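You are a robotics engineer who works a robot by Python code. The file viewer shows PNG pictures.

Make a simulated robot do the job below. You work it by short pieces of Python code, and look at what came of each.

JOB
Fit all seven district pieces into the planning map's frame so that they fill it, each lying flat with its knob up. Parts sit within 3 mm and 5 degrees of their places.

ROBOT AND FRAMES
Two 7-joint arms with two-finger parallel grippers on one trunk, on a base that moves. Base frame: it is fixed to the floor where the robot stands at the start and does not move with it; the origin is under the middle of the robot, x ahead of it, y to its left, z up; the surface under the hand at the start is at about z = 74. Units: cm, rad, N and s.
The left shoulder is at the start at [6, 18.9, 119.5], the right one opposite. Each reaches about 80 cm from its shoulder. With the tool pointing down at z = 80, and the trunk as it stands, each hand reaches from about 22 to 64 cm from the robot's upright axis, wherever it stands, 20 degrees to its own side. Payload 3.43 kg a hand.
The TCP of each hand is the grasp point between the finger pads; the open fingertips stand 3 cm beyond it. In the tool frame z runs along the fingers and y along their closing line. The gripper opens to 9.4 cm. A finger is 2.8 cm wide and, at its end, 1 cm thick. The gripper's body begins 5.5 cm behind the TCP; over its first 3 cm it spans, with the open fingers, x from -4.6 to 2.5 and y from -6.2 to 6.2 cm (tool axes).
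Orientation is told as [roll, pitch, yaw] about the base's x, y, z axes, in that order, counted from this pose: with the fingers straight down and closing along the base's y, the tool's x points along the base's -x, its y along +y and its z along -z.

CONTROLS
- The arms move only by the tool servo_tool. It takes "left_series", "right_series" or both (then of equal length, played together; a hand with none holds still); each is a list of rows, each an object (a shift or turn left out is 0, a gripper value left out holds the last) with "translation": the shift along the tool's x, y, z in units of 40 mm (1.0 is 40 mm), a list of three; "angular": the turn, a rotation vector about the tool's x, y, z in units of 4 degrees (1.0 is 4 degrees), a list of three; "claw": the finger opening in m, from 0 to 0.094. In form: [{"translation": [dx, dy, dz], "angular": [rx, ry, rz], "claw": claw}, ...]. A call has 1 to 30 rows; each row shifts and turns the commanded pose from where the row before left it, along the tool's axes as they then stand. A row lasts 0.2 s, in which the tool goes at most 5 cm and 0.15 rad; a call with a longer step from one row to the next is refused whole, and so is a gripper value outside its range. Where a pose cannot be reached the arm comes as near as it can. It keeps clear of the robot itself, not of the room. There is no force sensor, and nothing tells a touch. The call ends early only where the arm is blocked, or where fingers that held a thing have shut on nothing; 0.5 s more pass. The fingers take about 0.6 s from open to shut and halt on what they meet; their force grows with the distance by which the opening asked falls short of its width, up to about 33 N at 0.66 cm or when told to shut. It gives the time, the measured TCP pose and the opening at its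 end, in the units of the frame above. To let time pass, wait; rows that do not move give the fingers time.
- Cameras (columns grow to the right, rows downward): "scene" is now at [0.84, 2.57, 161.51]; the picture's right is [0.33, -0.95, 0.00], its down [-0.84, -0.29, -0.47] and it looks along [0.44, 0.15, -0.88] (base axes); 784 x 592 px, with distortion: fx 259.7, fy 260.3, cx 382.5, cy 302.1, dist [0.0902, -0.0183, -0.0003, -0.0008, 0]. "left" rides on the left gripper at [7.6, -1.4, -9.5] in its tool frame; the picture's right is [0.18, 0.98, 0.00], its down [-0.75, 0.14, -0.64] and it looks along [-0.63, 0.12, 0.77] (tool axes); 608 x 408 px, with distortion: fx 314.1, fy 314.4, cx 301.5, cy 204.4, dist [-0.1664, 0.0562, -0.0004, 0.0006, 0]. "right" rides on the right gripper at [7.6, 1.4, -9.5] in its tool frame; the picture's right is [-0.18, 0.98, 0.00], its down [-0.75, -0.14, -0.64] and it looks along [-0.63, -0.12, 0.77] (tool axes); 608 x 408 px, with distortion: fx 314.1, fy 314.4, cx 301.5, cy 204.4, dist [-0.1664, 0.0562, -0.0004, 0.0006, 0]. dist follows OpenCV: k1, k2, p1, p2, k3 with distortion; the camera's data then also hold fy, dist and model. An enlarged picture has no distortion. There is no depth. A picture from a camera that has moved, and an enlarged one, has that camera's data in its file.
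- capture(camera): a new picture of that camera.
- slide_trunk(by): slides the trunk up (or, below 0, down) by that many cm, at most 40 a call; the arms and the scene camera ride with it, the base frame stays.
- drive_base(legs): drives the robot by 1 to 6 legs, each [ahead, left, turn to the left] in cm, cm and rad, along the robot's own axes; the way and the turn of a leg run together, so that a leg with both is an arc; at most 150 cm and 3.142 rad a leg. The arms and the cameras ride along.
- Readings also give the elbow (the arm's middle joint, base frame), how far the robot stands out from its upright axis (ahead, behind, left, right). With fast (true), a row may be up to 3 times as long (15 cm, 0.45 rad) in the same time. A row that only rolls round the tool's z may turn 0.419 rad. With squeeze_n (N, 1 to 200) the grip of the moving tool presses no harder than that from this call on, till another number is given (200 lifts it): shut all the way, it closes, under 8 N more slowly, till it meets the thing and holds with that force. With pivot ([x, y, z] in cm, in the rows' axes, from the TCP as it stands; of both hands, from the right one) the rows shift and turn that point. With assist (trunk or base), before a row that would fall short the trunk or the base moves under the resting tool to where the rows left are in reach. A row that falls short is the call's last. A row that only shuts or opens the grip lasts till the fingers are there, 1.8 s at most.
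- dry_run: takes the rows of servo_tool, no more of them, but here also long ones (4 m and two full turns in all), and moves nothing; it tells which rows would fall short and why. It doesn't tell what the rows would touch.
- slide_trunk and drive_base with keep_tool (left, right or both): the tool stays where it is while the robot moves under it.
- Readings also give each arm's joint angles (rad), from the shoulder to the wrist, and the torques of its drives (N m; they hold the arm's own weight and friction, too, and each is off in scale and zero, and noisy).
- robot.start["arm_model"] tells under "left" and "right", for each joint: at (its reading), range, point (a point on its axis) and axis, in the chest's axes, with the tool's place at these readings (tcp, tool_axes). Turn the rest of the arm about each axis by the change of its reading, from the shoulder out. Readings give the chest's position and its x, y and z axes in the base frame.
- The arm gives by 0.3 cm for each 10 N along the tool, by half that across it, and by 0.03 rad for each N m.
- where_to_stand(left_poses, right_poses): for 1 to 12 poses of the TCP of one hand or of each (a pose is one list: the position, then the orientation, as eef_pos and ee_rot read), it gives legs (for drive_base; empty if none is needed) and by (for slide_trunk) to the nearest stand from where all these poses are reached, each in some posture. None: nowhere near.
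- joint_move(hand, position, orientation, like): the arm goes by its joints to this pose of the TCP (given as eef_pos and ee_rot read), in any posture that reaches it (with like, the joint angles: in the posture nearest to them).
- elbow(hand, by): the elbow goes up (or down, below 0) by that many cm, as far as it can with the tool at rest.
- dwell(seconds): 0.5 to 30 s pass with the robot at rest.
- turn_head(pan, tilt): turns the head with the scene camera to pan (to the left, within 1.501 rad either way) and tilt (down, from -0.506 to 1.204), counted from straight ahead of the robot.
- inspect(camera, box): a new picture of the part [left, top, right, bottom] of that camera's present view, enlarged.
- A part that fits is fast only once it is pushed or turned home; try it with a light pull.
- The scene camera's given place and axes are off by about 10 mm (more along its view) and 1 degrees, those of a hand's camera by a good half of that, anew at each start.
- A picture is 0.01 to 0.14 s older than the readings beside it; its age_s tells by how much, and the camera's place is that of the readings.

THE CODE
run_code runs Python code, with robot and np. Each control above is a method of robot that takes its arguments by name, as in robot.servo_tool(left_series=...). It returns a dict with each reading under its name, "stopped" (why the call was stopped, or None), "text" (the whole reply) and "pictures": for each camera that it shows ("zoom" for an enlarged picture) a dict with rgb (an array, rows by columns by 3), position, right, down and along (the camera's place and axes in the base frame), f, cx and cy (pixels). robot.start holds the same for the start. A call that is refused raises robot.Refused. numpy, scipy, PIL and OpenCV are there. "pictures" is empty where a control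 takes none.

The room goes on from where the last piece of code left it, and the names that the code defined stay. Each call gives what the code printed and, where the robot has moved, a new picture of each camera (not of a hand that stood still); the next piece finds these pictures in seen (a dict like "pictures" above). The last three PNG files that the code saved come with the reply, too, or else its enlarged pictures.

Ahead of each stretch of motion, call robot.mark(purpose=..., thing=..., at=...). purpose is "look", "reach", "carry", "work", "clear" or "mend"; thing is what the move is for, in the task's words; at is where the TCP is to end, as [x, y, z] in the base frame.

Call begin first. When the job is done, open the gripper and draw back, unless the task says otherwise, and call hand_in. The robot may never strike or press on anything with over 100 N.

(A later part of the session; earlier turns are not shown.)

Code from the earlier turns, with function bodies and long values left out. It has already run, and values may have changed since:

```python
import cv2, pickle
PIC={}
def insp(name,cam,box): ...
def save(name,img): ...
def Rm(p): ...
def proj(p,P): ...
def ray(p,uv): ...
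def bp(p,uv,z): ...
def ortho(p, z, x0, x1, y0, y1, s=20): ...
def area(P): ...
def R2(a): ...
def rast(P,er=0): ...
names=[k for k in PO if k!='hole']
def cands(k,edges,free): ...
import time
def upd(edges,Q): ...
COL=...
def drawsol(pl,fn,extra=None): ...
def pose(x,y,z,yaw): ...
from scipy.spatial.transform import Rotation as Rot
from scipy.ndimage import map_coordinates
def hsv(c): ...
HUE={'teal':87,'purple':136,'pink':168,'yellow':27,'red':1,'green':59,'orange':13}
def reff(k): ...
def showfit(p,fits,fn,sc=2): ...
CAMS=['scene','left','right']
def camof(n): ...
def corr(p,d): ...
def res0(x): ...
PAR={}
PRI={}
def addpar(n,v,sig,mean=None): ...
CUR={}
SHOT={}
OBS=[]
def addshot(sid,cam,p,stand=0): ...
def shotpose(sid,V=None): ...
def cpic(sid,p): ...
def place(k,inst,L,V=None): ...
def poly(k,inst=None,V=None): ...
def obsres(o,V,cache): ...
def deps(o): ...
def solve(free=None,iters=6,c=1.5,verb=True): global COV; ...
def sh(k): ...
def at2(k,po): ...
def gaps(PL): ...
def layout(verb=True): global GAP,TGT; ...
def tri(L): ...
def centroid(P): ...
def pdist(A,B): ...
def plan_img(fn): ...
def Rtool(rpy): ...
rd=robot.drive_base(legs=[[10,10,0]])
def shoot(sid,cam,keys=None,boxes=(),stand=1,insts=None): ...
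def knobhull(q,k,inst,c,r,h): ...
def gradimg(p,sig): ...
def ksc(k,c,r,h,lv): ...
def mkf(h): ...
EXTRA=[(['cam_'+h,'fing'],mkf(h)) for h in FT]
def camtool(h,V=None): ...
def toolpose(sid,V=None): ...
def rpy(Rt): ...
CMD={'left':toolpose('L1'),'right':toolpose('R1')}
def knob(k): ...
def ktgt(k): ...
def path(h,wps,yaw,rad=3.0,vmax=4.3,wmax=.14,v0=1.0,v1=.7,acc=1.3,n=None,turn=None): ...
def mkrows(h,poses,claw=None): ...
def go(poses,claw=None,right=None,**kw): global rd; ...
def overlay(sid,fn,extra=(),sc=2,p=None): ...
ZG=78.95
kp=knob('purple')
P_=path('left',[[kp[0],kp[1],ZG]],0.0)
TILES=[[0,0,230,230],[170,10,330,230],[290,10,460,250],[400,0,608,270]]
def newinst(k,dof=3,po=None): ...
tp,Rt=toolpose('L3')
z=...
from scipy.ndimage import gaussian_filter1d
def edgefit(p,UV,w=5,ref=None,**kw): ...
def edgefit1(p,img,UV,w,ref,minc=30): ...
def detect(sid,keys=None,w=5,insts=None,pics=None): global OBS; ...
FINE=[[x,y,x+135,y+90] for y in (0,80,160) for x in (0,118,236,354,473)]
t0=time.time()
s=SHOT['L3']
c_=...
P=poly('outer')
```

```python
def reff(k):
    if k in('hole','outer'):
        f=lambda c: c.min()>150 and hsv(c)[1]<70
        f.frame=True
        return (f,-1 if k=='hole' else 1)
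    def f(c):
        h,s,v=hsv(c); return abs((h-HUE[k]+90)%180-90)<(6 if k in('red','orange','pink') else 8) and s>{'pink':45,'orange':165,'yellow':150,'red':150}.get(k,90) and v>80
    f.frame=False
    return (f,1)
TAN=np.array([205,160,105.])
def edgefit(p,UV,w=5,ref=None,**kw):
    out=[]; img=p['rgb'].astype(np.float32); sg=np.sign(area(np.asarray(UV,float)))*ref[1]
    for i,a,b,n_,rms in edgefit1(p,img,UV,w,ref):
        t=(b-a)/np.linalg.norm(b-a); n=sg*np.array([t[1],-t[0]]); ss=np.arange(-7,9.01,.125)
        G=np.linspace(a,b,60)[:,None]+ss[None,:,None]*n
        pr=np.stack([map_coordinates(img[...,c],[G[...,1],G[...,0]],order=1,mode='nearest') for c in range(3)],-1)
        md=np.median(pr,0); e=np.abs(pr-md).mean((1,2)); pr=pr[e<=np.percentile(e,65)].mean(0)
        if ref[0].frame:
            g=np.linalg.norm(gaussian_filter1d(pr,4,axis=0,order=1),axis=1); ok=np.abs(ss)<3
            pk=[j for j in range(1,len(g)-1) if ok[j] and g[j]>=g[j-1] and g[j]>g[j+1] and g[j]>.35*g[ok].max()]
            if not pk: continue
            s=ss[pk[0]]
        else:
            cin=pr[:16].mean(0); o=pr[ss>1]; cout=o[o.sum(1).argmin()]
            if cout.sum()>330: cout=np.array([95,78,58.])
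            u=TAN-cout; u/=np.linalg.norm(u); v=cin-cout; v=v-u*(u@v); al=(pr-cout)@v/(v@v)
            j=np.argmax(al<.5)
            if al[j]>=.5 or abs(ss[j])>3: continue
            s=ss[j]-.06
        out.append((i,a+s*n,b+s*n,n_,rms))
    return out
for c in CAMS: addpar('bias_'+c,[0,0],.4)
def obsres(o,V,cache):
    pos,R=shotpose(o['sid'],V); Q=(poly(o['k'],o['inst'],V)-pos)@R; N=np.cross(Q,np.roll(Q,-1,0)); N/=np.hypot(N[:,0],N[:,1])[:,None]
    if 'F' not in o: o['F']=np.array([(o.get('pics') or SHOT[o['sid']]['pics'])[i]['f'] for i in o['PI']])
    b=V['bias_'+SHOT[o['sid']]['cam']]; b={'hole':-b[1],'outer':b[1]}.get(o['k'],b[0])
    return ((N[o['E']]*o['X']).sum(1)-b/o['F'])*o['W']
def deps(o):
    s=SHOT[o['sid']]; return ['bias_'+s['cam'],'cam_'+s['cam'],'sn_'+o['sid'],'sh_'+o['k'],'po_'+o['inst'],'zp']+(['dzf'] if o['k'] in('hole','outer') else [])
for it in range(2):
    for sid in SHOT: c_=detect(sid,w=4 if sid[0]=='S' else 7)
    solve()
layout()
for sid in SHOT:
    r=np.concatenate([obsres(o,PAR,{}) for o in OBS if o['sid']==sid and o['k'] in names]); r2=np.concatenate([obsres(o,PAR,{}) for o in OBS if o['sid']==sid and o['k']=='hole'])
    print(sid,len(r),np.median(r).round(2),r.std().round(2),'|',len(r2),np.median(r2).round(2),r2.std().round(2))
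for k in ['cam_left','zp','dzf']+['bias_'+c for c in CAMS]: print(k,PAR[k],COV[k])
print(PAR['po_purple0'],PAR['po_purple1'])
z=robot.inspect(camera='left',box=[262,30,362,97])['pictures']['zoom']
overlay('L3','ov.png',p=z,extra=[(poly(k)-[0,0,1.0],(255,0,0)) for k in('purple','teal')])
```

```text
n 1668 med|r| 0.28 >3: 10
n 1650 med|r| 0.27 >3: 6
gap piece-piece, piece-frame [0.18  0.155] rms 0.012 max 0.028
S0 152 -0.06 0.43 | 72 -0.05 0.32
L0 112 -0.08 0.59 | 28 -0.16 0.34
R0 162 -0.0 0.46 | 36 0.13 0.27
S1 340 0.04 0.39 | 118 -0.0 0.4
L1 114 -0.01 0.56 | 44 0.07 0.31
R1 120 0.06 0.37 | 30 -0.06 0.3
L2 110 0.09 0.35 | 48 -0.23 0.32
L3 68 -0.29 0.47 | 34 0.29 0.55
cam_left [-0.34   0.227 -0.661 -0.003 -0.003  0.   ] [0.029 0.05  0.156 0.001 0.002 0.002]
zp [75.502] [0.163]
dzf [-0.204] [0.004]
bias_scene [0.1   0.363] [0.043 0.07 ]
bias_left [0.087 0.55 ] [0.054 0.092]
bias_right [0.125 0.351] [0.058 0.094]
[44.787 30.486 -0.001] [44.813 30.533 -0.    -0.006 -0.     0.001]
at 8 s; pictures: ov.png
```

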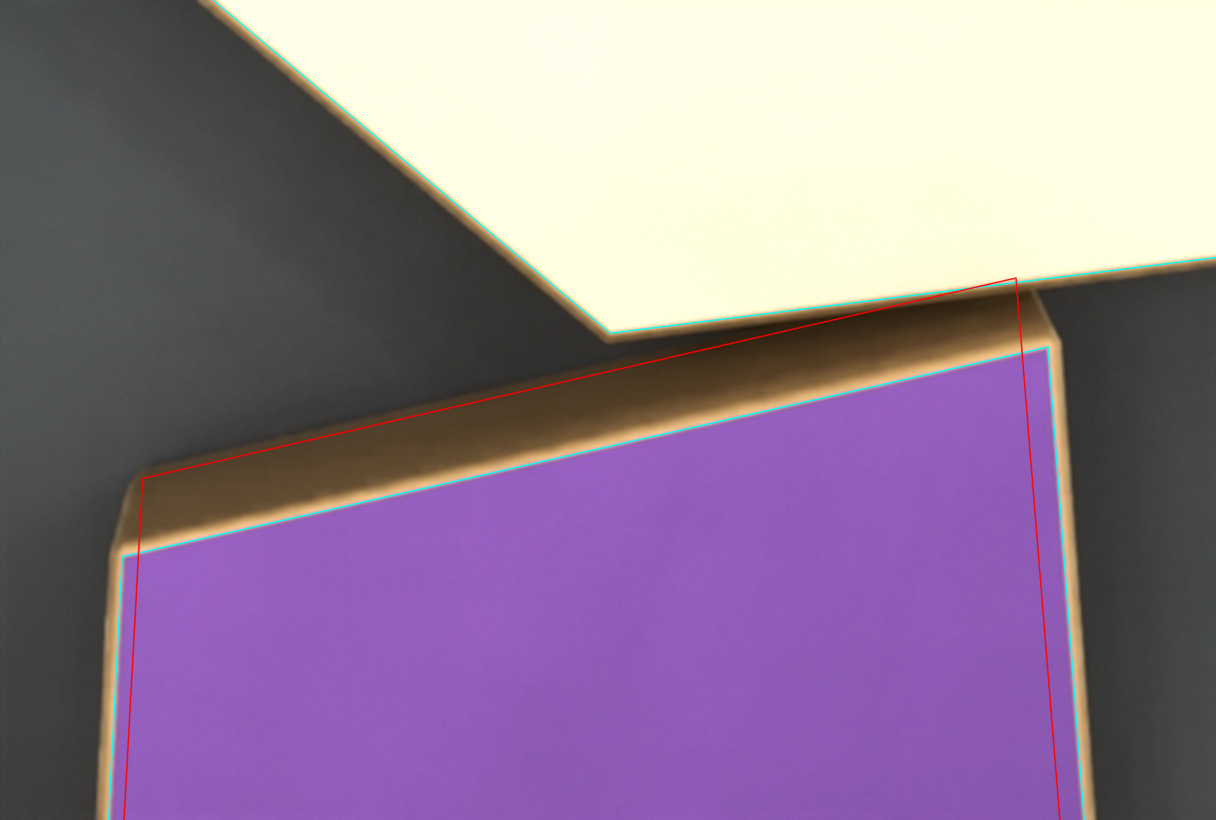

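```python
import itertools, functools
def offs(P,d):
    e=np.roll(P,-1,0)-P; e/=np.linalg.norm(e,axis=1)[:,None]; n=np.c_[e[:,1],-e[:,0]]; m=np.roll(n,1,0)
    return P+d*(n+m)/(1+(n*m).sum(1))[:,None]
def sdist(A,B):
    B=B.astype(np.float32); return np.array([-cv2.pointPolygonTest(B,(float(a[0]),float(a[1])),True) for a in A])
def clear(k,po,others,det=False):
    A=offs(at2(k,po),.04); Hh=offs(poly('hole')[:,:2],-.035)
    d={'frame':min((-sdist(A,Hh)).min(),sdist(Hh,A).min())}
    for j,pj in others.items():
        if j!=k and np.linalg.norm(pj[:2]-po[:2])<15: B=offs(at2(j,pj),.04); d[j]=min(sdist(A,B).min(),sdist(B,A).min())
    return {a:round(float(b),3) for a,b in d.items() if b<1} if det else min(d.values())
def now(): return {k:PAR['po_'+CUR[k]][:3] for k in names}
def dropoff(k,others,tg=None,rmax=.45,pen=.12):
    tg=TGT[k] if tg is None else tg
    C=[np.array([r*np.cos(a),r*np.sin(a),0]) for r in np.arange(0,rmax+.01,.05) for a in np.radians(np.arange(0,360,8))]
    d=max(C,key=lambda d:clear(k,tg+d,others)-pen*np.linalg.norm(d)); return d,clear(k,tg+d,others)
print('purple',clear('purple',TGT['purple'],now(),True),dropoff('purple',now()),dropoff('purple',now(),rmax=.8))
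print('teal',dropoff('teal',{'purple':TGT['purple']}))
@functools.lru_cache(None)
def dc(k,placed): return dropoff(k,{j:TGT[j] for j in placed})[1]
res=[]
for od in itertools.permutations(['orange','pink','green','yellow','red']):
    v=[dc(k,frozenset(('purple','teal')+od[:i])) for i,k in enumerate(od)]; res.append((sorted(np.round(v,2))[1:],od,np.round(v,2)))
res.sort(key=lambda t:t[0],reverse=True)
for r_ in res[:14]: print(r_[1:])
print([r_[1:] for r_ in res if r_[1]==('orange','pink','green','yellow','red')])
```

```text
purple {'frame': 0.069, 'teal': -0.225} (array([ 0.007, -0.2  ,  0.   ]), np.float64(-0.041814690381385626)) (array([ 0.007, -0.2  ,  0.   ]), np.float64(-0.041814690381385626))
teal (array([-0.364,  0.265,  0.   ]), np.float64(0.34691739960600737))
(('orange', 'green', 'yellow', 'pink', 'red'), array([0.05, 0.07, 0.08, 0.05, 0.07]))
(('orange', 'green', 'yellow', 'red', 'pink'), array([0.05, 0.07, 0.08, 0.07, 0.05]))
(('green', 'orange', 'yellow', 'pink', 'red'), array([0.07, 0.05, 0.08, 0.05, 0.07]))
(('green', 'orange', 'yellow', 'red', 'pink'), array([0.07, 0.05, 0.08, 0.07, 0.05]))
(('green', 'yellow', 'orange', 'pink', 'red'), array([0.07, 0.08, 0.05, 0.05, 0.07]))
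(('green', 'yellow', 'orange', 'red', 'pink'), array([0.07, 0.08, 0.05, 0.07, 0.05]))
(('green', 'yellow', 'pink', 'orange', 'red'), array([0.07, 0.08, 0.05, 0.05, 0.07]))
(('green', 'yellow', 'pink', 'red', 'orange'), array([0.07, 0.08, 0.05, 0.07, 0.05]))
(('green', 'yellow', 'red', 'orange', 'pink'), array([0.07, 0.08, 0.07, 0.05, 0.05]))
(('green', 'yellow', 'red', 'pink', 'orange'), array([0.07, 0.08, 0.07, 0.05, 0.05]))
(('orange', 'pink', 'green', 'yellow', 'red'), array([0.05, 0.05, 0.07, 0.07, 0.07]))
(('orange', 'pink', 'green', 'red', 'yellow'), array([0.05, 0.05, 0.07, 0.07, 0.07]))
(('orange', 'pink', 'red', 'green', 'yellow'), array([0.05, 0.05, 0.07, 0.07, 0.07]))
(('orange', 'green', 'pink', 'yellow', 'red'), array([0.05, 0.07, 0.05, 0.07, 0.07]))
[(('orange', 'pink', 'green', 'yellow', 'red'), array([0.05, 0.05, 0.07, 0.07, 0.07]))]
at 8 s; pictures: none, as the robot has not moved
```

```python
def dropoff3(k,others,tg=None,rmax=.6,amax=.1,pen=.1,N=2500):
    tg=TGT[k] if tg is None else tg; rng=np.random.default_rng(1); sc=np.array([rmax,rmax,amax])
    f=lambda d:clear(k,tg+d,others)-pen*np.linalg.norm(d*[1,1,4])
    C=np.r_[np.zeros((1,3)),rng.uniform(-1,1,(N,3))*sc]; d=max(C,key=f)
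    for s_ in (.15,.06,.02): d=max(np.clip(np.r_[[d],d+rng.normal(0,s_,(250,3))*sc],-sc,sc),key=f)
    return d,clear(k,tg+d,others,True)
for rm,am in ((.4,.06),(.6,.1),(1.0,.2),(2,.3)): print(rm,am,dropoff3('purple',now(),rmax=rm,amax=am))
od=['purple','teal','orange','pink','green','yellow','red']
for i,k in enumerate(od[1:],1): print(k,dropoff3(k,{j:TGT[j] for j in od[:i]}))
d,_=dropoff3('purple',now(),rmax=1.0,amax=.2)
def sketch(items,fn,c=(49,39),sc=55):
    im=np.full((800,1000,3),255,np.uint8); f=lambda P: np.round(np.c_[500+(c[1]-P[:,1])*sc,400+(c[0]-P[:,0])*sc]*16).astype(np.int32)
    cv2.polylines(im,[f(offs(poly('hole')[:,:2],-.035))],True,(0,0,0),1,cv2.LINE_AA,4)
    for k,po,col in items: cv2.polylines(im,[f(offs(at2(k,po),.04))],True,col or COL[k],1,cv2.LINE_AA,4)
    save(fn,im)
sketch([('teal',now()['teal'],None),('purple',TGT['purple'],None),('purple',TGT['purple']+d,(255,0,0))],'sk.png')
```

```text
0.4 0.06 (array([ 0.054, -0.149,  0.014]), {'frame': -0.032, 'teal': -0.033})
0.6 0.1 (array([ 0.05 , -0.153,  0.012]), {'frame': -0.033, 'teal': -0.034})
1.0 0.2 (array([ 0.047, -0.161,  0.012]), {'frame': -0.035, 'teal': -0.032})
2 0.3 (array([ 0.065, -0.14 ,  0.013]), {'frame': -0.038, 'teal': -0.035})
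teal (array([-0.6  ,  0.6  ,  0.027]), {'frame': 0.597})
orange (array([-0.012, -0.021,  0.002]), {'frame': 0.075, 'purple': 0.075})
pink (array([0.008, 0.015, 0.003]), {'frame': 0.069, 'teal': 0.073})
green (array([ 0.001, -0.022, -0.003]), {'frame': 0.072, 'purple': 0.074, 'orange': 0.111})
yellow (array([ 0.019,  0.005, -0.   ]), {'frame': 0.09, 'purple': 0.097, 'teal': 0.119, 'pink': 0.088, 'green': 0.086})
red (array([-0.002,  0.016,  0.   ]), {'frame': 0.082, 'purple': 0.082, 'teal': 0.11, 'pink': 0.191, 'green': 0.146, 'yellow': 0.083})
at 8 s; pictures: sk.png
```

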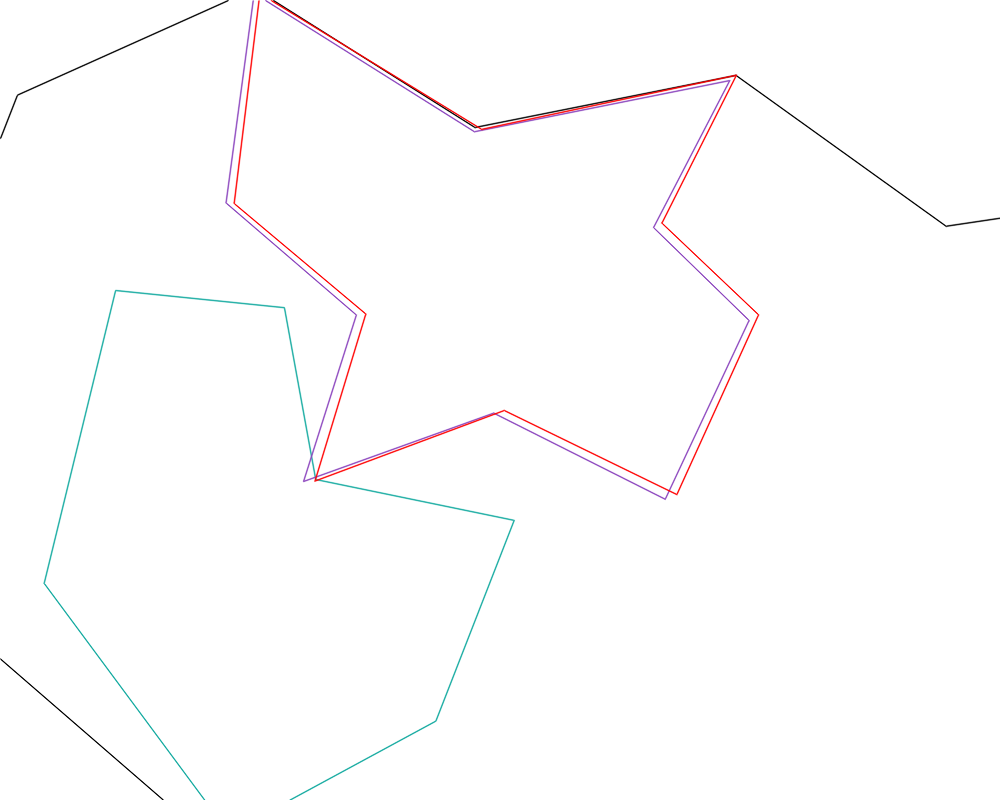

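```python
def ppose(inst):
    po=np.r_[PAR['po_'+inst],0,0,0]; return np.array([po[0],po[1],PAR['zp'][0]+po[3]]),Rot.from_rotvec([po[4],po[5],0]).as_matrix()@Rot.from_euler('z',po[2]).as_matrix()
def inhand(k,sid):
    tp,Rt=toolpose(sid); pp,Rp=ppose(SHOT[sid]['insts'][k]); return Rt.T@(pp-tp),Rt.T@Rp
def toolfor(k,sid,po,dz):
    a,A=inhand(k,sid); Rt=Rot.from_euler('z',po[2]).as_matrix()@A.T; return np.array([po[0],po[1],PAR['zp'][0]+dz])-Rt@a,Rt
NS=[3]; LOG=[]
def measure(held=None,ref=None,moved=(),boxes=FINE,flat=False):
    NS[0]+=1; sid='L%d'%NS[0]
    for k in moved:
        newinst(k,3); PRI['po_'+CUR[k]]=(PAR['po_'+CUR[k]].copy(),np.array([.1,.1,.02]))
    if held and not flat:
        a,A=inhand(held,ref); tp,Rt=CMD['left']; pp=tp+Rt@a; Rp=Rt@A; th0=PAR['po_'+CUR[held]][2]; th=np.arctan2(Rp[1,0],Rp[0,0])
        th=TGT[held][2]+(th-TGT[held][2]+np.pi)%(2*np.pi)-np.pi
        inst=newinst(held,6,[pp[0],pp[1],th,pp[2]-PAR['zp'][0],-Rp[1,2],Rp[0,2]])
    elif held: newinst(held,3)
    s=shoot(sid,'left',keys=[],boxes=TILES+boxes); allp=s['pics']; s['pics']=allp[:4]
    # start from the commanded pose
    p,Rc=camtool('left'); tp,Rt=CMD['left']; PAR['sn_'+sid]=np.r_[s['R'].T@(tp+Rt@p-s['pos']),Rot.from_matrix(s['R'].T@Rt@Rc).as_rotvec()]-PAR['cam_left']
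    if held and not flat:
        def tie(V,sid=sid,ref=ref,k=held):
            a,A=inhand(k,ref); b,B=inhand(k,sid); return np.r_[(b-a)/[.05,.03,.015],Rot.from_matrix(B@A.T).as_rotvec()/[.006,.008,.01]]
        EXTRA.append((['sn_'+sid,'sn_'+ref,'po_'+inst,'po_'+SHOT[ref]['insts'][held],'cam_left','zp'],tie))
    fr=['sn_'+sid]+['po_'+CUR[k] for k in list(moved)+([held] if held else [])]
    for w in (14,7): detect(sid,w=w); solve(fr,verb=False)
    s['coarse']=allp[:4]; s['pics']=allp[4:]
    for w in (9,5): c_=detect(sid,w=w); solve(fr,verb=False)
    solve(iters=3); layout(False)
    print(sid,{o['k']:(len(set(o['E'])),float(np.sqrt(np.mean(obsres(o,PAR,{})**2)).round(1))) for o in OBS if o['sid']==sid})
    tp,Rt=toolpose(sid); tip=np.array([0,0,3.9])
    e=np.r_[(tp+Rt@tip)-(CMD['left'][0]+CMD['left'][1]@tip),Rot.from_matrix(Rt@CMD['left'][1].T).as_rotvec()]
    print(' tool',tp,rpy(Rt),' error at tip vs aim',e); LOG.append((sid,CMD['left'],(tp,Rt),e,rd['left_joint angles'])); CMD['left']=(tp,Rt)
    if held and ref:
        a,A=inhand(held,ref); b,B=inhand(held,sid); print(' in-hand change',b-a,Rot.from_matrix(B@A.T).as_rotvec())
    for k in list(moved)+([held] if held else []):
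        po=PAR['po_'+CUR[k]]; print(' ',k,po,'off place',po[:3]-TGT[k],clear(k,po,now(),True))
    return sid
CMD['left']=toolpose('L3')
p0=PAR['po_purple1'][:3].copy(); park=p0+[-.1,2.5,0]
print([clear('purple',p0+(park-p0)*t,now(),True) for t in (0,.2,.5,1)]); print(dropoff('teal',{'purple':park}))
tp,Rt=toolfor('purple','L3',park,0.0)
robot.mark(purpose='carry',thing='Peaks district piece, aside to free the place of Lakes',at=tp.tolist())
P_=path('left',[CMD['left'][0]+[0,0.1,.3],tp+[0,-.1,.3],tp],Rt)
go(P_)
sid=measure('purple','L3'); print(PAR['po_'+CUR['purple']][:3]-park)
```

```text
[{'frame': 0.102}, {'frame': 0.23}, {'frame': 0.422}, {'frame': 0.741}]
(array([-0.364,  0.265,  0.   ]), np.float64(0.34691739960600737))
t 9.7 rows 4 cmd [44.294 32.691 78.902] [ 0.001  0.004 -0.002] read [44.24, 32.67, 79.14] [0.0, 0.005, -0.002] open 1.3
n 1750 med|r| 0.27 >3: 6
L4 {'hole': (9, 0.3), 'teal': (6, 0.3), 'purple': (8, 0.2), 'orange': (2, 0.7), 'outer': (2, 0.5)}
 tool [44.314 32.677 79.061] [ 0.001  0.005 -0.002]  error at tip vs aim [ 0.016 -0.014  0.158  0.     0.001 -0.001]
 in-hand change [-0.006 -0.001  0.01 ] [ 0.001 -0.     0.001]
  purple [44.741 33.019 -0.002  0.171 -0.001  0.   ] off place [-6.701 -6.152 -0.739] {'frame': 0.772}
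[ 0.028 -0.014 -0.001]
at 10 s; pictures: scene, left, 107_zoom.png, 108_zoom.png, 109_zoom.png
```

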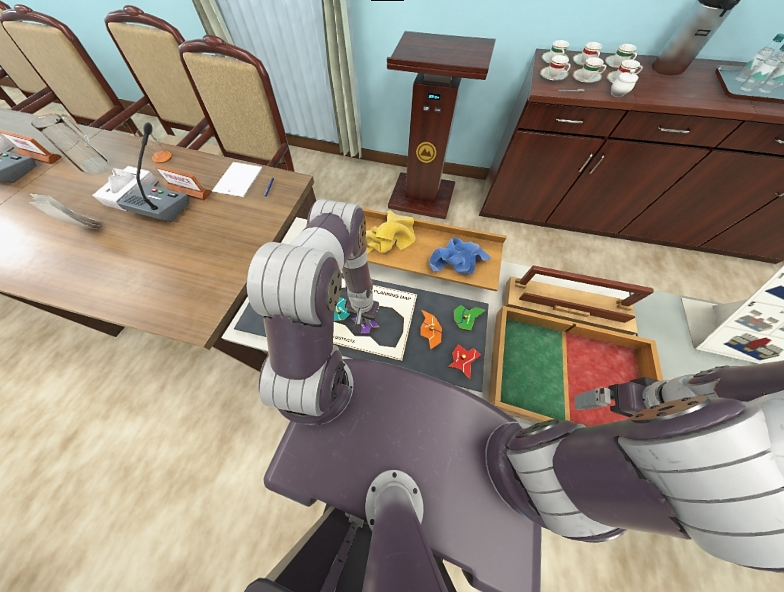

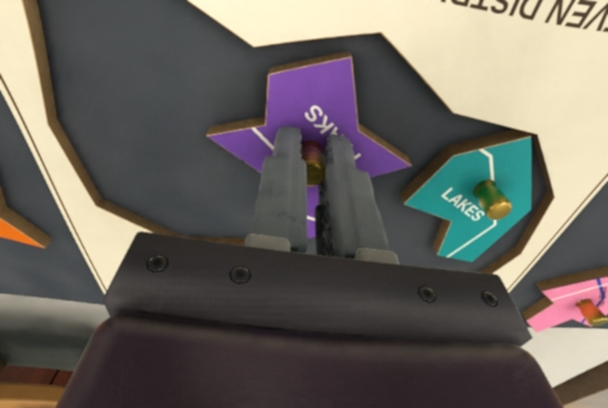

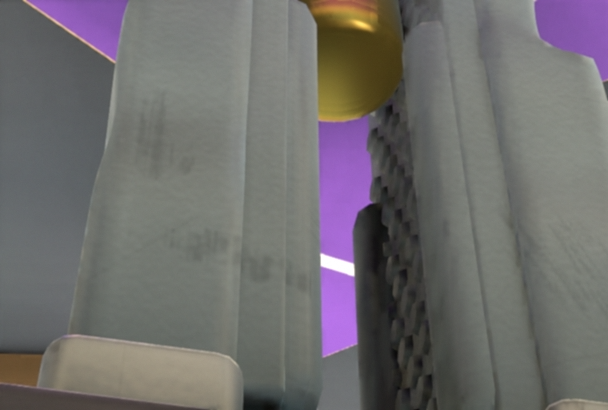

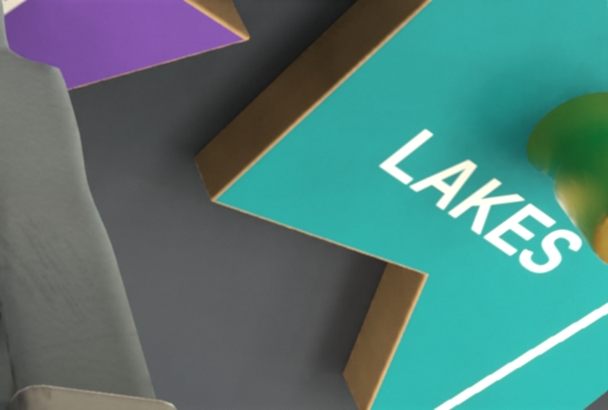

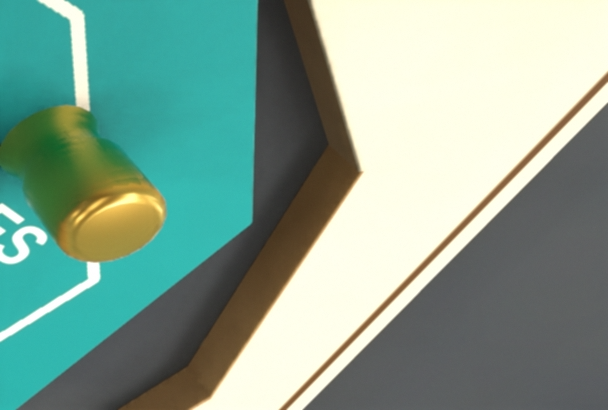

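```python
def release(dz=0.0):
    p,R=CMD['left']; P_=([(p+[0,0,dz],R)] if dz else [])+[(p+[0,0,dz],R)]
    go(P_,claw={len(P_)-1:0.036})
LABEL={'teal':'Lakes','purple':'Peaks','pink':'Tea Hills','yellow':'Plains','red':'Capital','green':'Forests','orange':'Far West'}
def fetch(k,yaw,up=4.0):
    kp=knob(k); p=CMD['left'][0]; robot.mark(purpose='reach',thing=LABEL[k]+' district piece',at=[float(kp[0]),float(kp[1]),ZG])
    P_=path('left',[[p[0],p[1],ZG+up],[kp[0],kp[1],ZG+up],[kp[0],kp[1],ZG]],yaw,turn=(1.5,2.0),v0=1.5)
    go(P_+[P_[-1]]*2,claw={len(P_)+1:0.0})
ZG=78.9
robot.mark(purpose='clear',thing='Peaks district piece',at=(CMD['left'][0]-[0,0,.2]).tolist())
release(-.2)
fetch('teal',np.radians(45))
G=measure('teal',moved=['purple'],flat=True); print(inhand('teal',G)[0],knob('teal'))
overlay(G,'ov.png')
```

```text
t 10.3 rows 2 cmd [44.314 32.677 78.861] [ 0.001  0.005 -0.002] read [44.2, 32.66, 78.91] [0.0, 0.005, -0.002] open 3.56
t 13.3 rows 12 cmd [44.828 43.12  78.9  ] [-0.     0.     0.785] read [44.81, 43.15, 78.92] [0.003, -0.001, 0.787] open 1.26
n 1846 med|r| 0.27 >3: 6
L5 {'hole': (6, 0.2), 'teal': (7, 0.4), 'purple': (5, 1.1), 'yellow': (3, 0.3), 'outer': (3, 0.3)}
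 tool [44.888 43.075 78.892] [ 0.005 -0.001  0.787]  error at tip vs aim [ 0.048 -0.03  -0.008  0.004  0.003  0.001]
  purple [44.712 33.028 -0.002] off place [-6.744 -6.178 -0.739] {'frame': 0.73}
  teal [46.577 43.035  0.004] off place [-1.089 19.311  2.652] {'frame': 0.128}
[-1.163 -1.241  3.363] [44.829 43.078 75.524]
at 13 s; pictures: scene, left, ov.png
```

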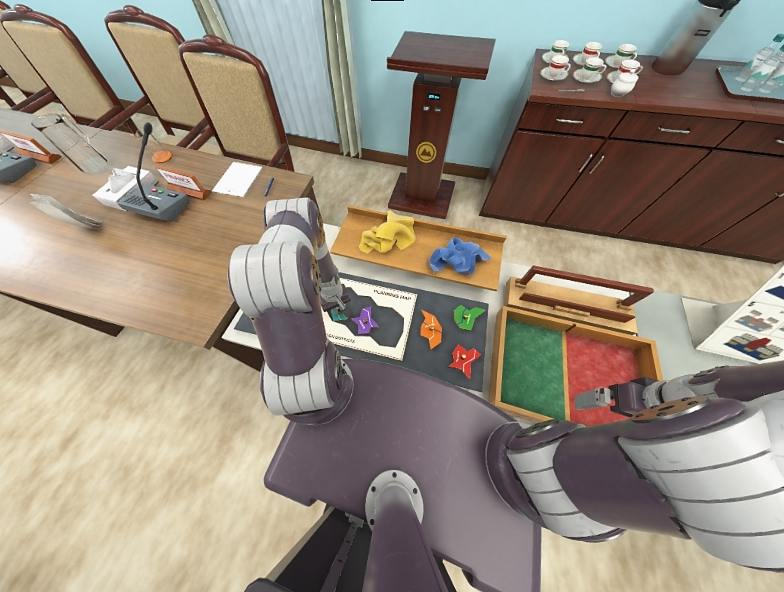

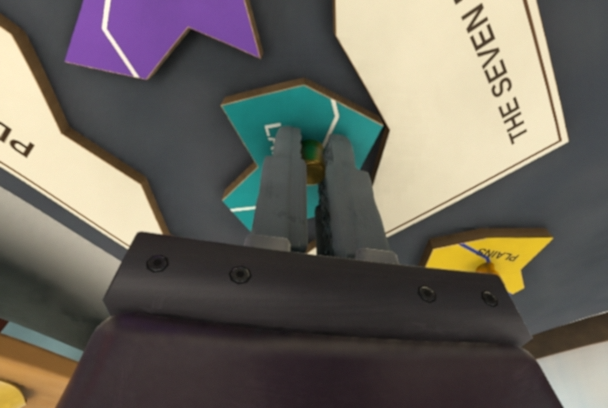

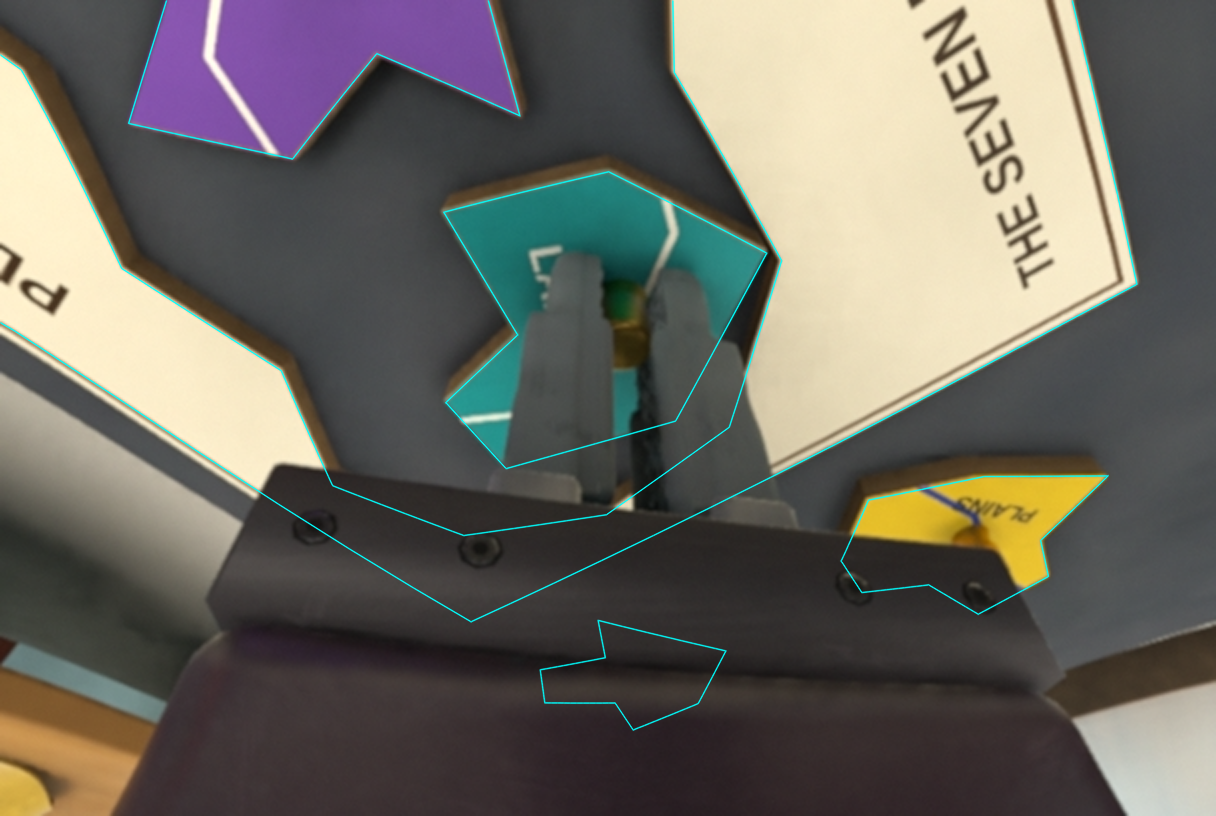

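```python
def checkpath(k,ref,P_):
    a,A=inhand(k,ref); Ps=[CMD['left']]+P_; worst=(9,None)
    for (p0,R0),(p1,R1) in zip(Ps,Ps[1:]):
        rv=Rot.from_matrix(R1@R0.T).as_rotvec()
        for t in np.linspace(0,1,6):
            R=Rot.from_rotvec(rv*t).as_matrix()@R0; pp=p0+(p1-p0)*t+R@a; Rp=R@A; dz=pp[2]-PAR['zp'][0]
            Q=at2(k,np.array([pp[0],pp[1],np.arctan2(Rp[1,0],Rp[0,0])]))
            for j in names:
                if j!=k:
                    d=max(sdist(knob(j)[None,:2],Q)[0]-.7,dz-3.05)
                    if d<worst[0]: worst=(round(float(d),2),j,round(float(dz),1))
    return worst
def carry(k,ref,po,dz,up=4.5):
    tp,Rt=toolfor(k,ref,po,dz); p=CMD['left'][0]
    P_=path('left',[p+[0,0,up],[tp[0],tp[1],p[2]+up],tp],Rt,turn=(1.8,2.2 if dz<1 else 1.2),rad=2.5)
    w=checkpath(k,ref,P_); print('rows',len(P_),'nearest knob',w); assert w[0]>.8
    dr=robot.dry_run(left_series=mkrows('left',P_[:30]))['text']; assert 'every row' in dr,dr
    robot.mark(purpose='carry',thing=LABEL[k]+' district piece',at=toolfor(k,ref,TGT[k],0)[0].tolist())
    go(P_)
d,c=dropoff('teal',now()); print(d,c)
carry('teal',G,TGT['teal']+d,.3)
sid=measure('teal',G); overlay(sid,'ov.png'); print(PAR['cam_left'],COV['cam_left'])
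```

```text
[-0.364  0.265  0.   ] 0.35419758541207746
rows 23 nearest knob (1.45, 'purple', 4.5)
t 18.3 rows 23 cmd [48.812 24.748 79.192] [ 0.005 -0.001 -1.865] read [48.75, 24.76, 79.22] [0.011, 0.002, -1.864] open 1.25
n 1932 med|r| 0.27 >3: 6
L6 {'hole': (7, 0.2), 'teal': (6, 0.2), 'purple': (5, 0.4), 'outer': (3, 0.2)}
 tool [48.894 24.929 79.155] [ 0.011  0.    -1.865]  error at tip vs aim [ 0.105  0.177 -0.037 -0.001 -0.006  0.001]
 in-hand change [0.003 0.    0.003] [-0.002 -0.    -0.001]
  teal [47.406 24.202 -2.646  0.253 -0.002 -0.007] off place [-0.208  0.503  0.002] {'frame': 0.201, 'purple': 0.655}
[-0.339  0.246 -0.777 -0.003 -0.003  0.   ] [0.025 0.048 0.108 0.001 0.001 0.002]
at 18 s; pictures: scene, left, ov.png
```

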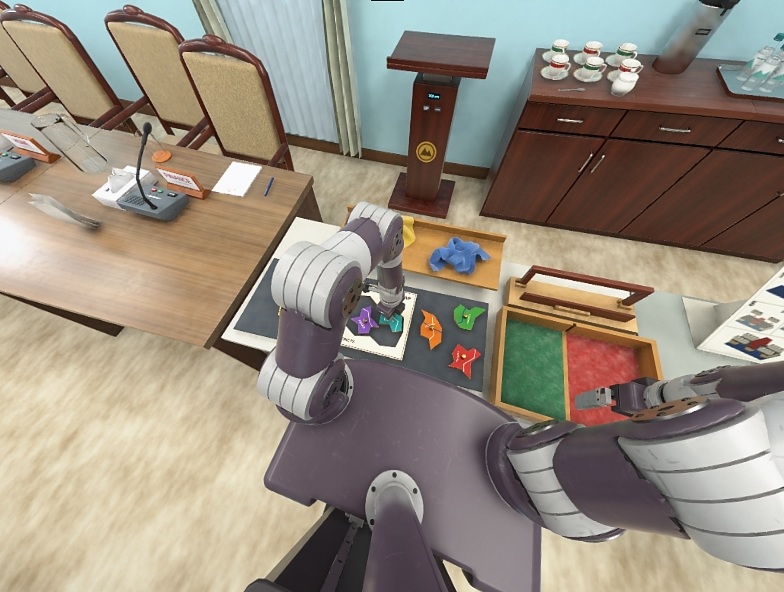

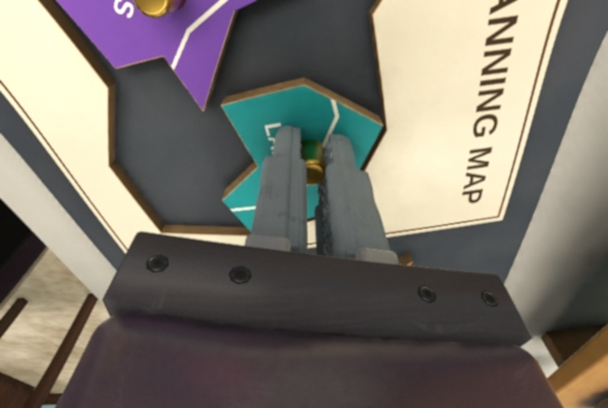

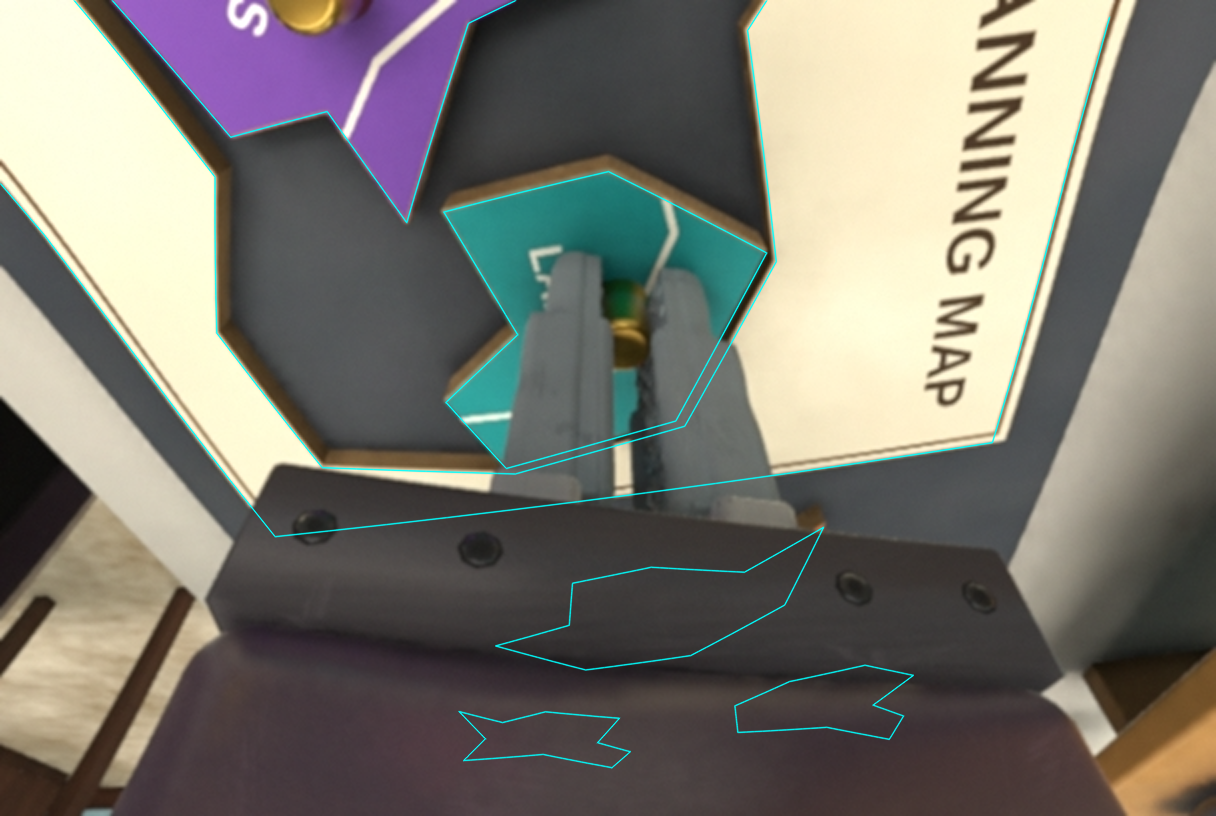

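```python
P=poly('outer'); print(P,np.linalg.norm(np.roll(P,-1,0)-P,axis=1))
for o in OBS:
    if o['k']=='outer': r=obsres(o,PAR,{}); print(o['sid'],{int(e):(int((o['E']==e).sum()),float(r[o['E']==e].mean().round(1))) for e in set(o['E'])})
OBS=[o for o in OBS if o['k']!='outer']; solve(); layout()
print(PAR['po_'+CUR['teal']][:3]-TGT['teal'],PAR['cam_left'],PAR['zp'])
q=cpic('S0',PIC['sc_frame']); Pw=bp(q,[(198,82),(39,422),(602,554),(708,187)],PAR['zp'][0]+PAR['dzf'][0])[:,:2]; po=PAR['po_frame0']
addpar('sh_outer',(Pw-po[:2])@R2(po[2]),.5)
for it in range(2):
    for s_ in SHOT: detect(s_,keys=['outer'],w=5)
    solve()
P=poly('outer'); print(P,np.linalg.norm(np.roll(P,-1,0)-P,axis=1))
for o in OBS:
    if o['k']=='outer': r=obsres(o,PAR,{}); print(o['sid'],{int(e):(int((o['E']==e).sum()),float(r[o['E']==e].mean().round(1))) for e in set(o['E'])})
layout(); print(PAR['po_'+CUR['teal']],PAR['po_'+CUR['teal']][:3]-TGT['teal'],PAR['cam_left'],PAR['zp'])
for s_ in SHOT: print(s_,PAR['sn_'+s_])
overlay('L6','ov.png')
```

```text
[[58.239 52.187 75.386]
 [32.814 50.304 75.386]
 [35.269 16.483 75.386]
 [60.658 18.326 75.386]] [25.494 33.91  25.456 33.947]
S0 {1: (4, -0.2), 2: (4, -0.4)}
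L0 {2: (2, -12.4)}
R0 {2: (4, 0.1), 3: (2, -0.5)}
S1 {0: (8, -0.3), 1: (10, 0.1), 2: (6, 0.3)}
L1 {0: (2, 1.3), 2: (2, -11.0), 3: (2, -1.2)}
R1 {2: (2, 0.1), 3: (2, -0.1)}
L2 {0: (2, -12.2), 2: (2, -0.1)}
L3 {0: (2, 0.2), 2: (6, 0.3)}
L4 {0: (2, -0.2), 2: (4, -0.5)}
L5 {0: (6, -0.1), 1: (2, 0.1), 3: (6, 0.2)}
L6 {1: (2, -0.3), 2: (4, -0.1), 3: (4, -0.1)}
n 1840 med|r| 0.26 >3: 0
gap piece-piece, piece-frame [0.186 0.159] rms 0.011 max 0.028
[-0.208  0.498  0.002] [-0.34   0.25  -0.777 -0.003 -0.003  0.   ] [75.597]
n 1986 med|r| 0.26 >3: 0
n 1988 med|r| 0.26 >3: 0
[[58.236 51.705 75.398]
 [33.282 49.881 75.398]
 [35.681 16.972 75.398]
 [60.624 18.771 75.398]] [25.021 32.996 25.007 33.02 ]
S0 {0: (4, -0.3), 1: (8, -0.6), 2: (6, -0.6), 3: (6, 0.0)}
L0 {0: (2, -1.0), 1: (4, -0.2), 2: (4, -0.1)}
R0 {1: (2, 0.4), 2: (8, 0.0), 3: (2, -0.5)}
S1 {0: (10, -0.3), 1: (10, -0.2), 2: (6, -0.0), 3: (12, 0.1)}
L1 {0: (4, 0.0), 1: (4, 0.1), 2: (4, -0.3), 3: (2, -1.0)}
R1 {2: (4, 0.0), 3: (4, 0.2)}
L2 {0: (2, -0.7), 2: (2, 0.1)}
L3 {0: (2, 0.8), 2: (6, 0.3)}
L4 {0: (2, 0.3), 2: (6, -0.2)}
L5 {0: (6, 0.1), 1: (2, 0.2), 3: (6, 0.1)}
L6 {1: (4, -0.0), 2: (2, 0.2), 3: (2, -0.4)}
gap piece-piece, piece-frame [0.183 0.155] rms 0.011 max 0.028
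[47.397 24.204 -2.646  0.255 -0.002 -0.008] [-0.208  0.504  0.002] [-0.34   0.246 -0.771 -0.003 -0.003  0.   ] [75.592]
S0 [-0.053 -0.045  0.056 -0.     0.    -0.   ]
L0 [ 0.024 -0.001  0.009  0.001 -0.     0.001]
R0 [-0.048  0.112  0.13  -0.001  0.    -0.   ]
S1 [ 0.04   0.041 -0.05   0.    -0.     0.   ]
L1 [ 0.05  -0.101 -0.071 -0.001 -0.001  0.   ]
R1 [-0.138 -0.041 -0.048 -0.    -0.001  0.001]
L2 [-0.022 -0.041  0.036 -0.     0.002 -0.   ]
L3 [ 0.069 -0.052 -0.001 -0.001  0.001 -0.   ]
L4 [ 0.058  0.093 -0.061 -0.    -0.001 -0.   ]
L5 [-0.104  0.019  0.035  0.002 -0.001  0.001]
L6 [ 0.039 -0.034 -0.058 -0.001  0.001 -0.001]
at 18 s; pictures: ov.png
```

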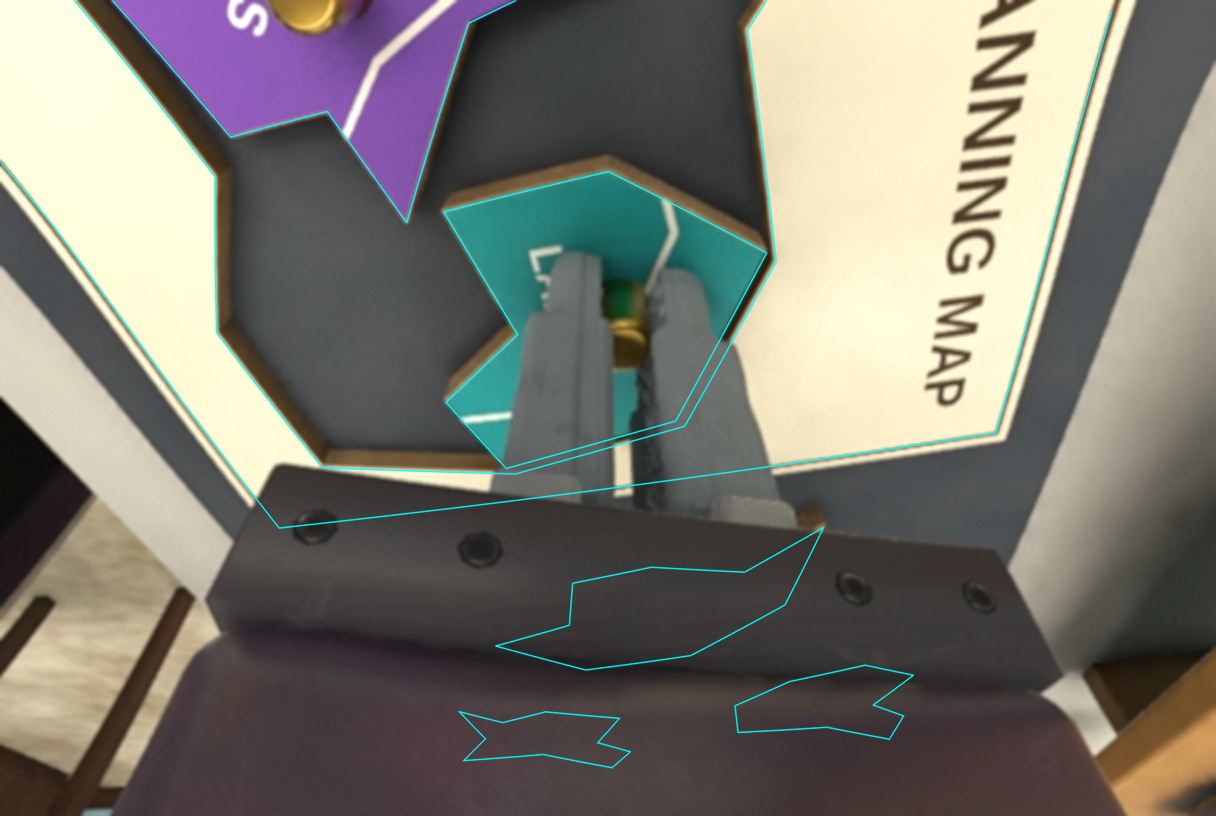

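```python
def aim(k,sid,po,dz):
    tp,Rt=toolpose(sid); inst=SHOT[sid]['insts'][k]; pp,_=ppose(inst); Rz=Rot.from_euler('z',po[2]-PAR['po_'+inst][2]).as_matrix()
    return np.array([po[0],po[1],PAR['zp'][0]+dz])+Rz@(tp-pp),Rz@Rt
CMD['left']=toolpose(sid); cur=PAR['po_'+CUR['teal']][:3]; goal=TGT['teal']+[.02,-.02,0]
go([aim('teal',sid,cur+(goal-cur)*.7,.15),aim('teal',sid,goal,.08),aim('teal',sid,goal,0.0)])
sid=measure('teal',G); overlay(sid,'ov.png')
```

```text
t 19.3 rows 3 cmd [49.114 24.402 78.905] [ 0.011 -0.    -1.867] read [49.01, 24.16, 78.87] [0.011, 0.002, -1.862] open 1.25
n 2060 med|r| 0.27 >3: 0
L7 {'hole': (6, 1.0), 'teal': (6, 0.3), 'purple': (4, 0.5), 'outer': (3, 0.8)}
 tool [49.109 24.39  78.97 ] [ 0.012  0.001 -1.865]  error at tip vs aim [-0.    -0.01   0.065  0.    -0.001  0.002]
 in-hand change [ 0.009  0.004 -0.011] [-0.003  0.001 -0.   ]
  teal [47.626 23.692 -2.647  0.079 -0.001 -0.011] off place [0.041 0.009 0.002] {'frame': 0.019}
at 19 s; pictures: scene, left, ov.png
```

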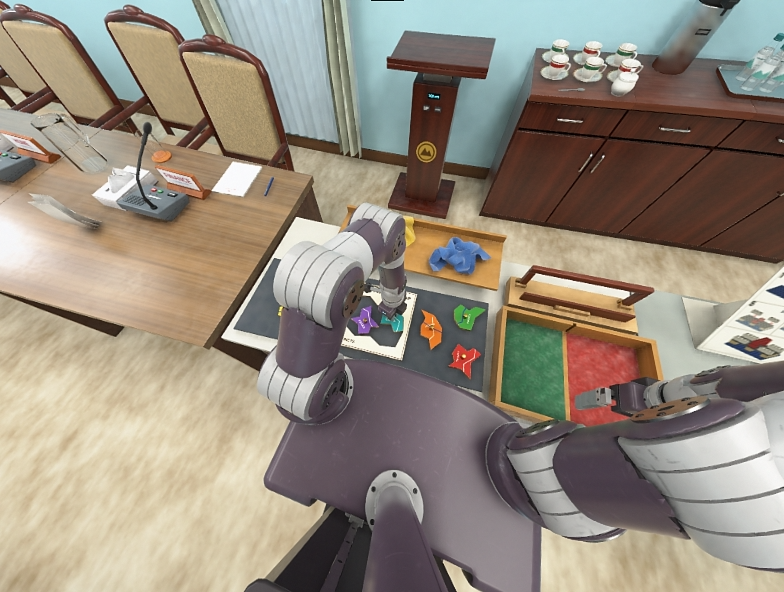

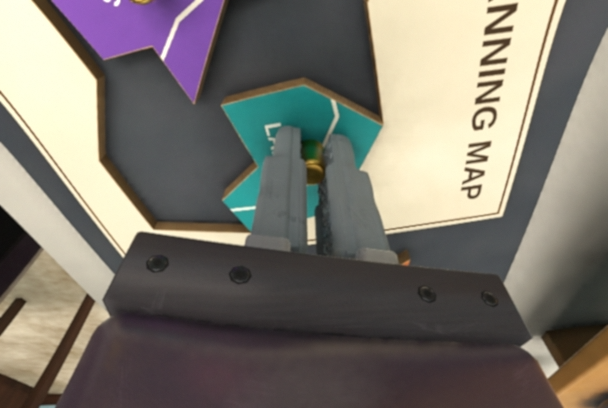

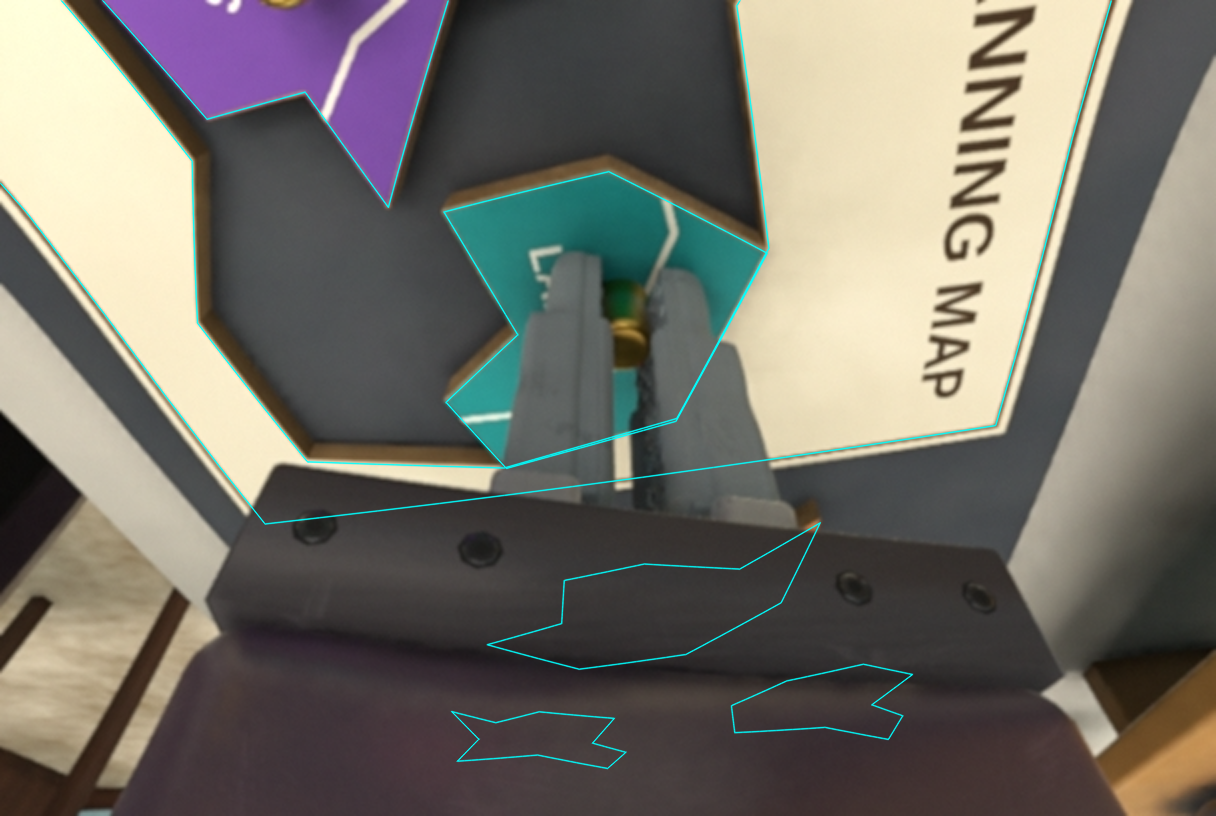

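```python
ZG=78.95
robot.mark(purpose='clear',thing='Lakes district piece',at=(CMD['left'][0]-[0,0,.06]).tolist())
release(-.06)
fetch('purple',np.radians(-100))
G=measure('purple',moved=['teal'],flat=True); print(inhand('purple',G)[0],knob('purple'))
overlay(G,'ov.png',sc=1)
```

```text
t 19.9 rows 2 cmd [49.109 24.39  78.91 ] [ 0.012  0.001 -1.865] read [48.87, 24.28, 78.73] [0.009, 0.002, -1.864] open 3.56
t 22.7 rows 11 cmd [44.322 32.716 78.95 ] [ 0.     0.    -1.745] read [44.3, 32.71, 79.0] [0.001, 0.0, -1.743] open 1.29
n 2136 med|r| 0.27 >3: 0
L8 {'hole': (7, 0.3), 'teal': (1, 0.0), 'purple': (9, 0.7), 'outer': (2, 0.4)}
 tool [44.307 32.72  78.924] [ 0.003 -0.001 -1.743]  error at tip vs aim [-0.005 -0.003 -0.026 -0.002 -0.003  0.002]
  teal [47.621 23.684 -2.647] off place [ 0.029 -0.016  0.002] {'frame': 0.038}
  purple [44.808 32.997  0.001] off place [-6.585 -6.206 -0.736] {'frame': 0.834}
[0.363 0.437 3.268] [44.438 32.693 75.657]
at 23 s; pictures: scene, left, ov.png
```

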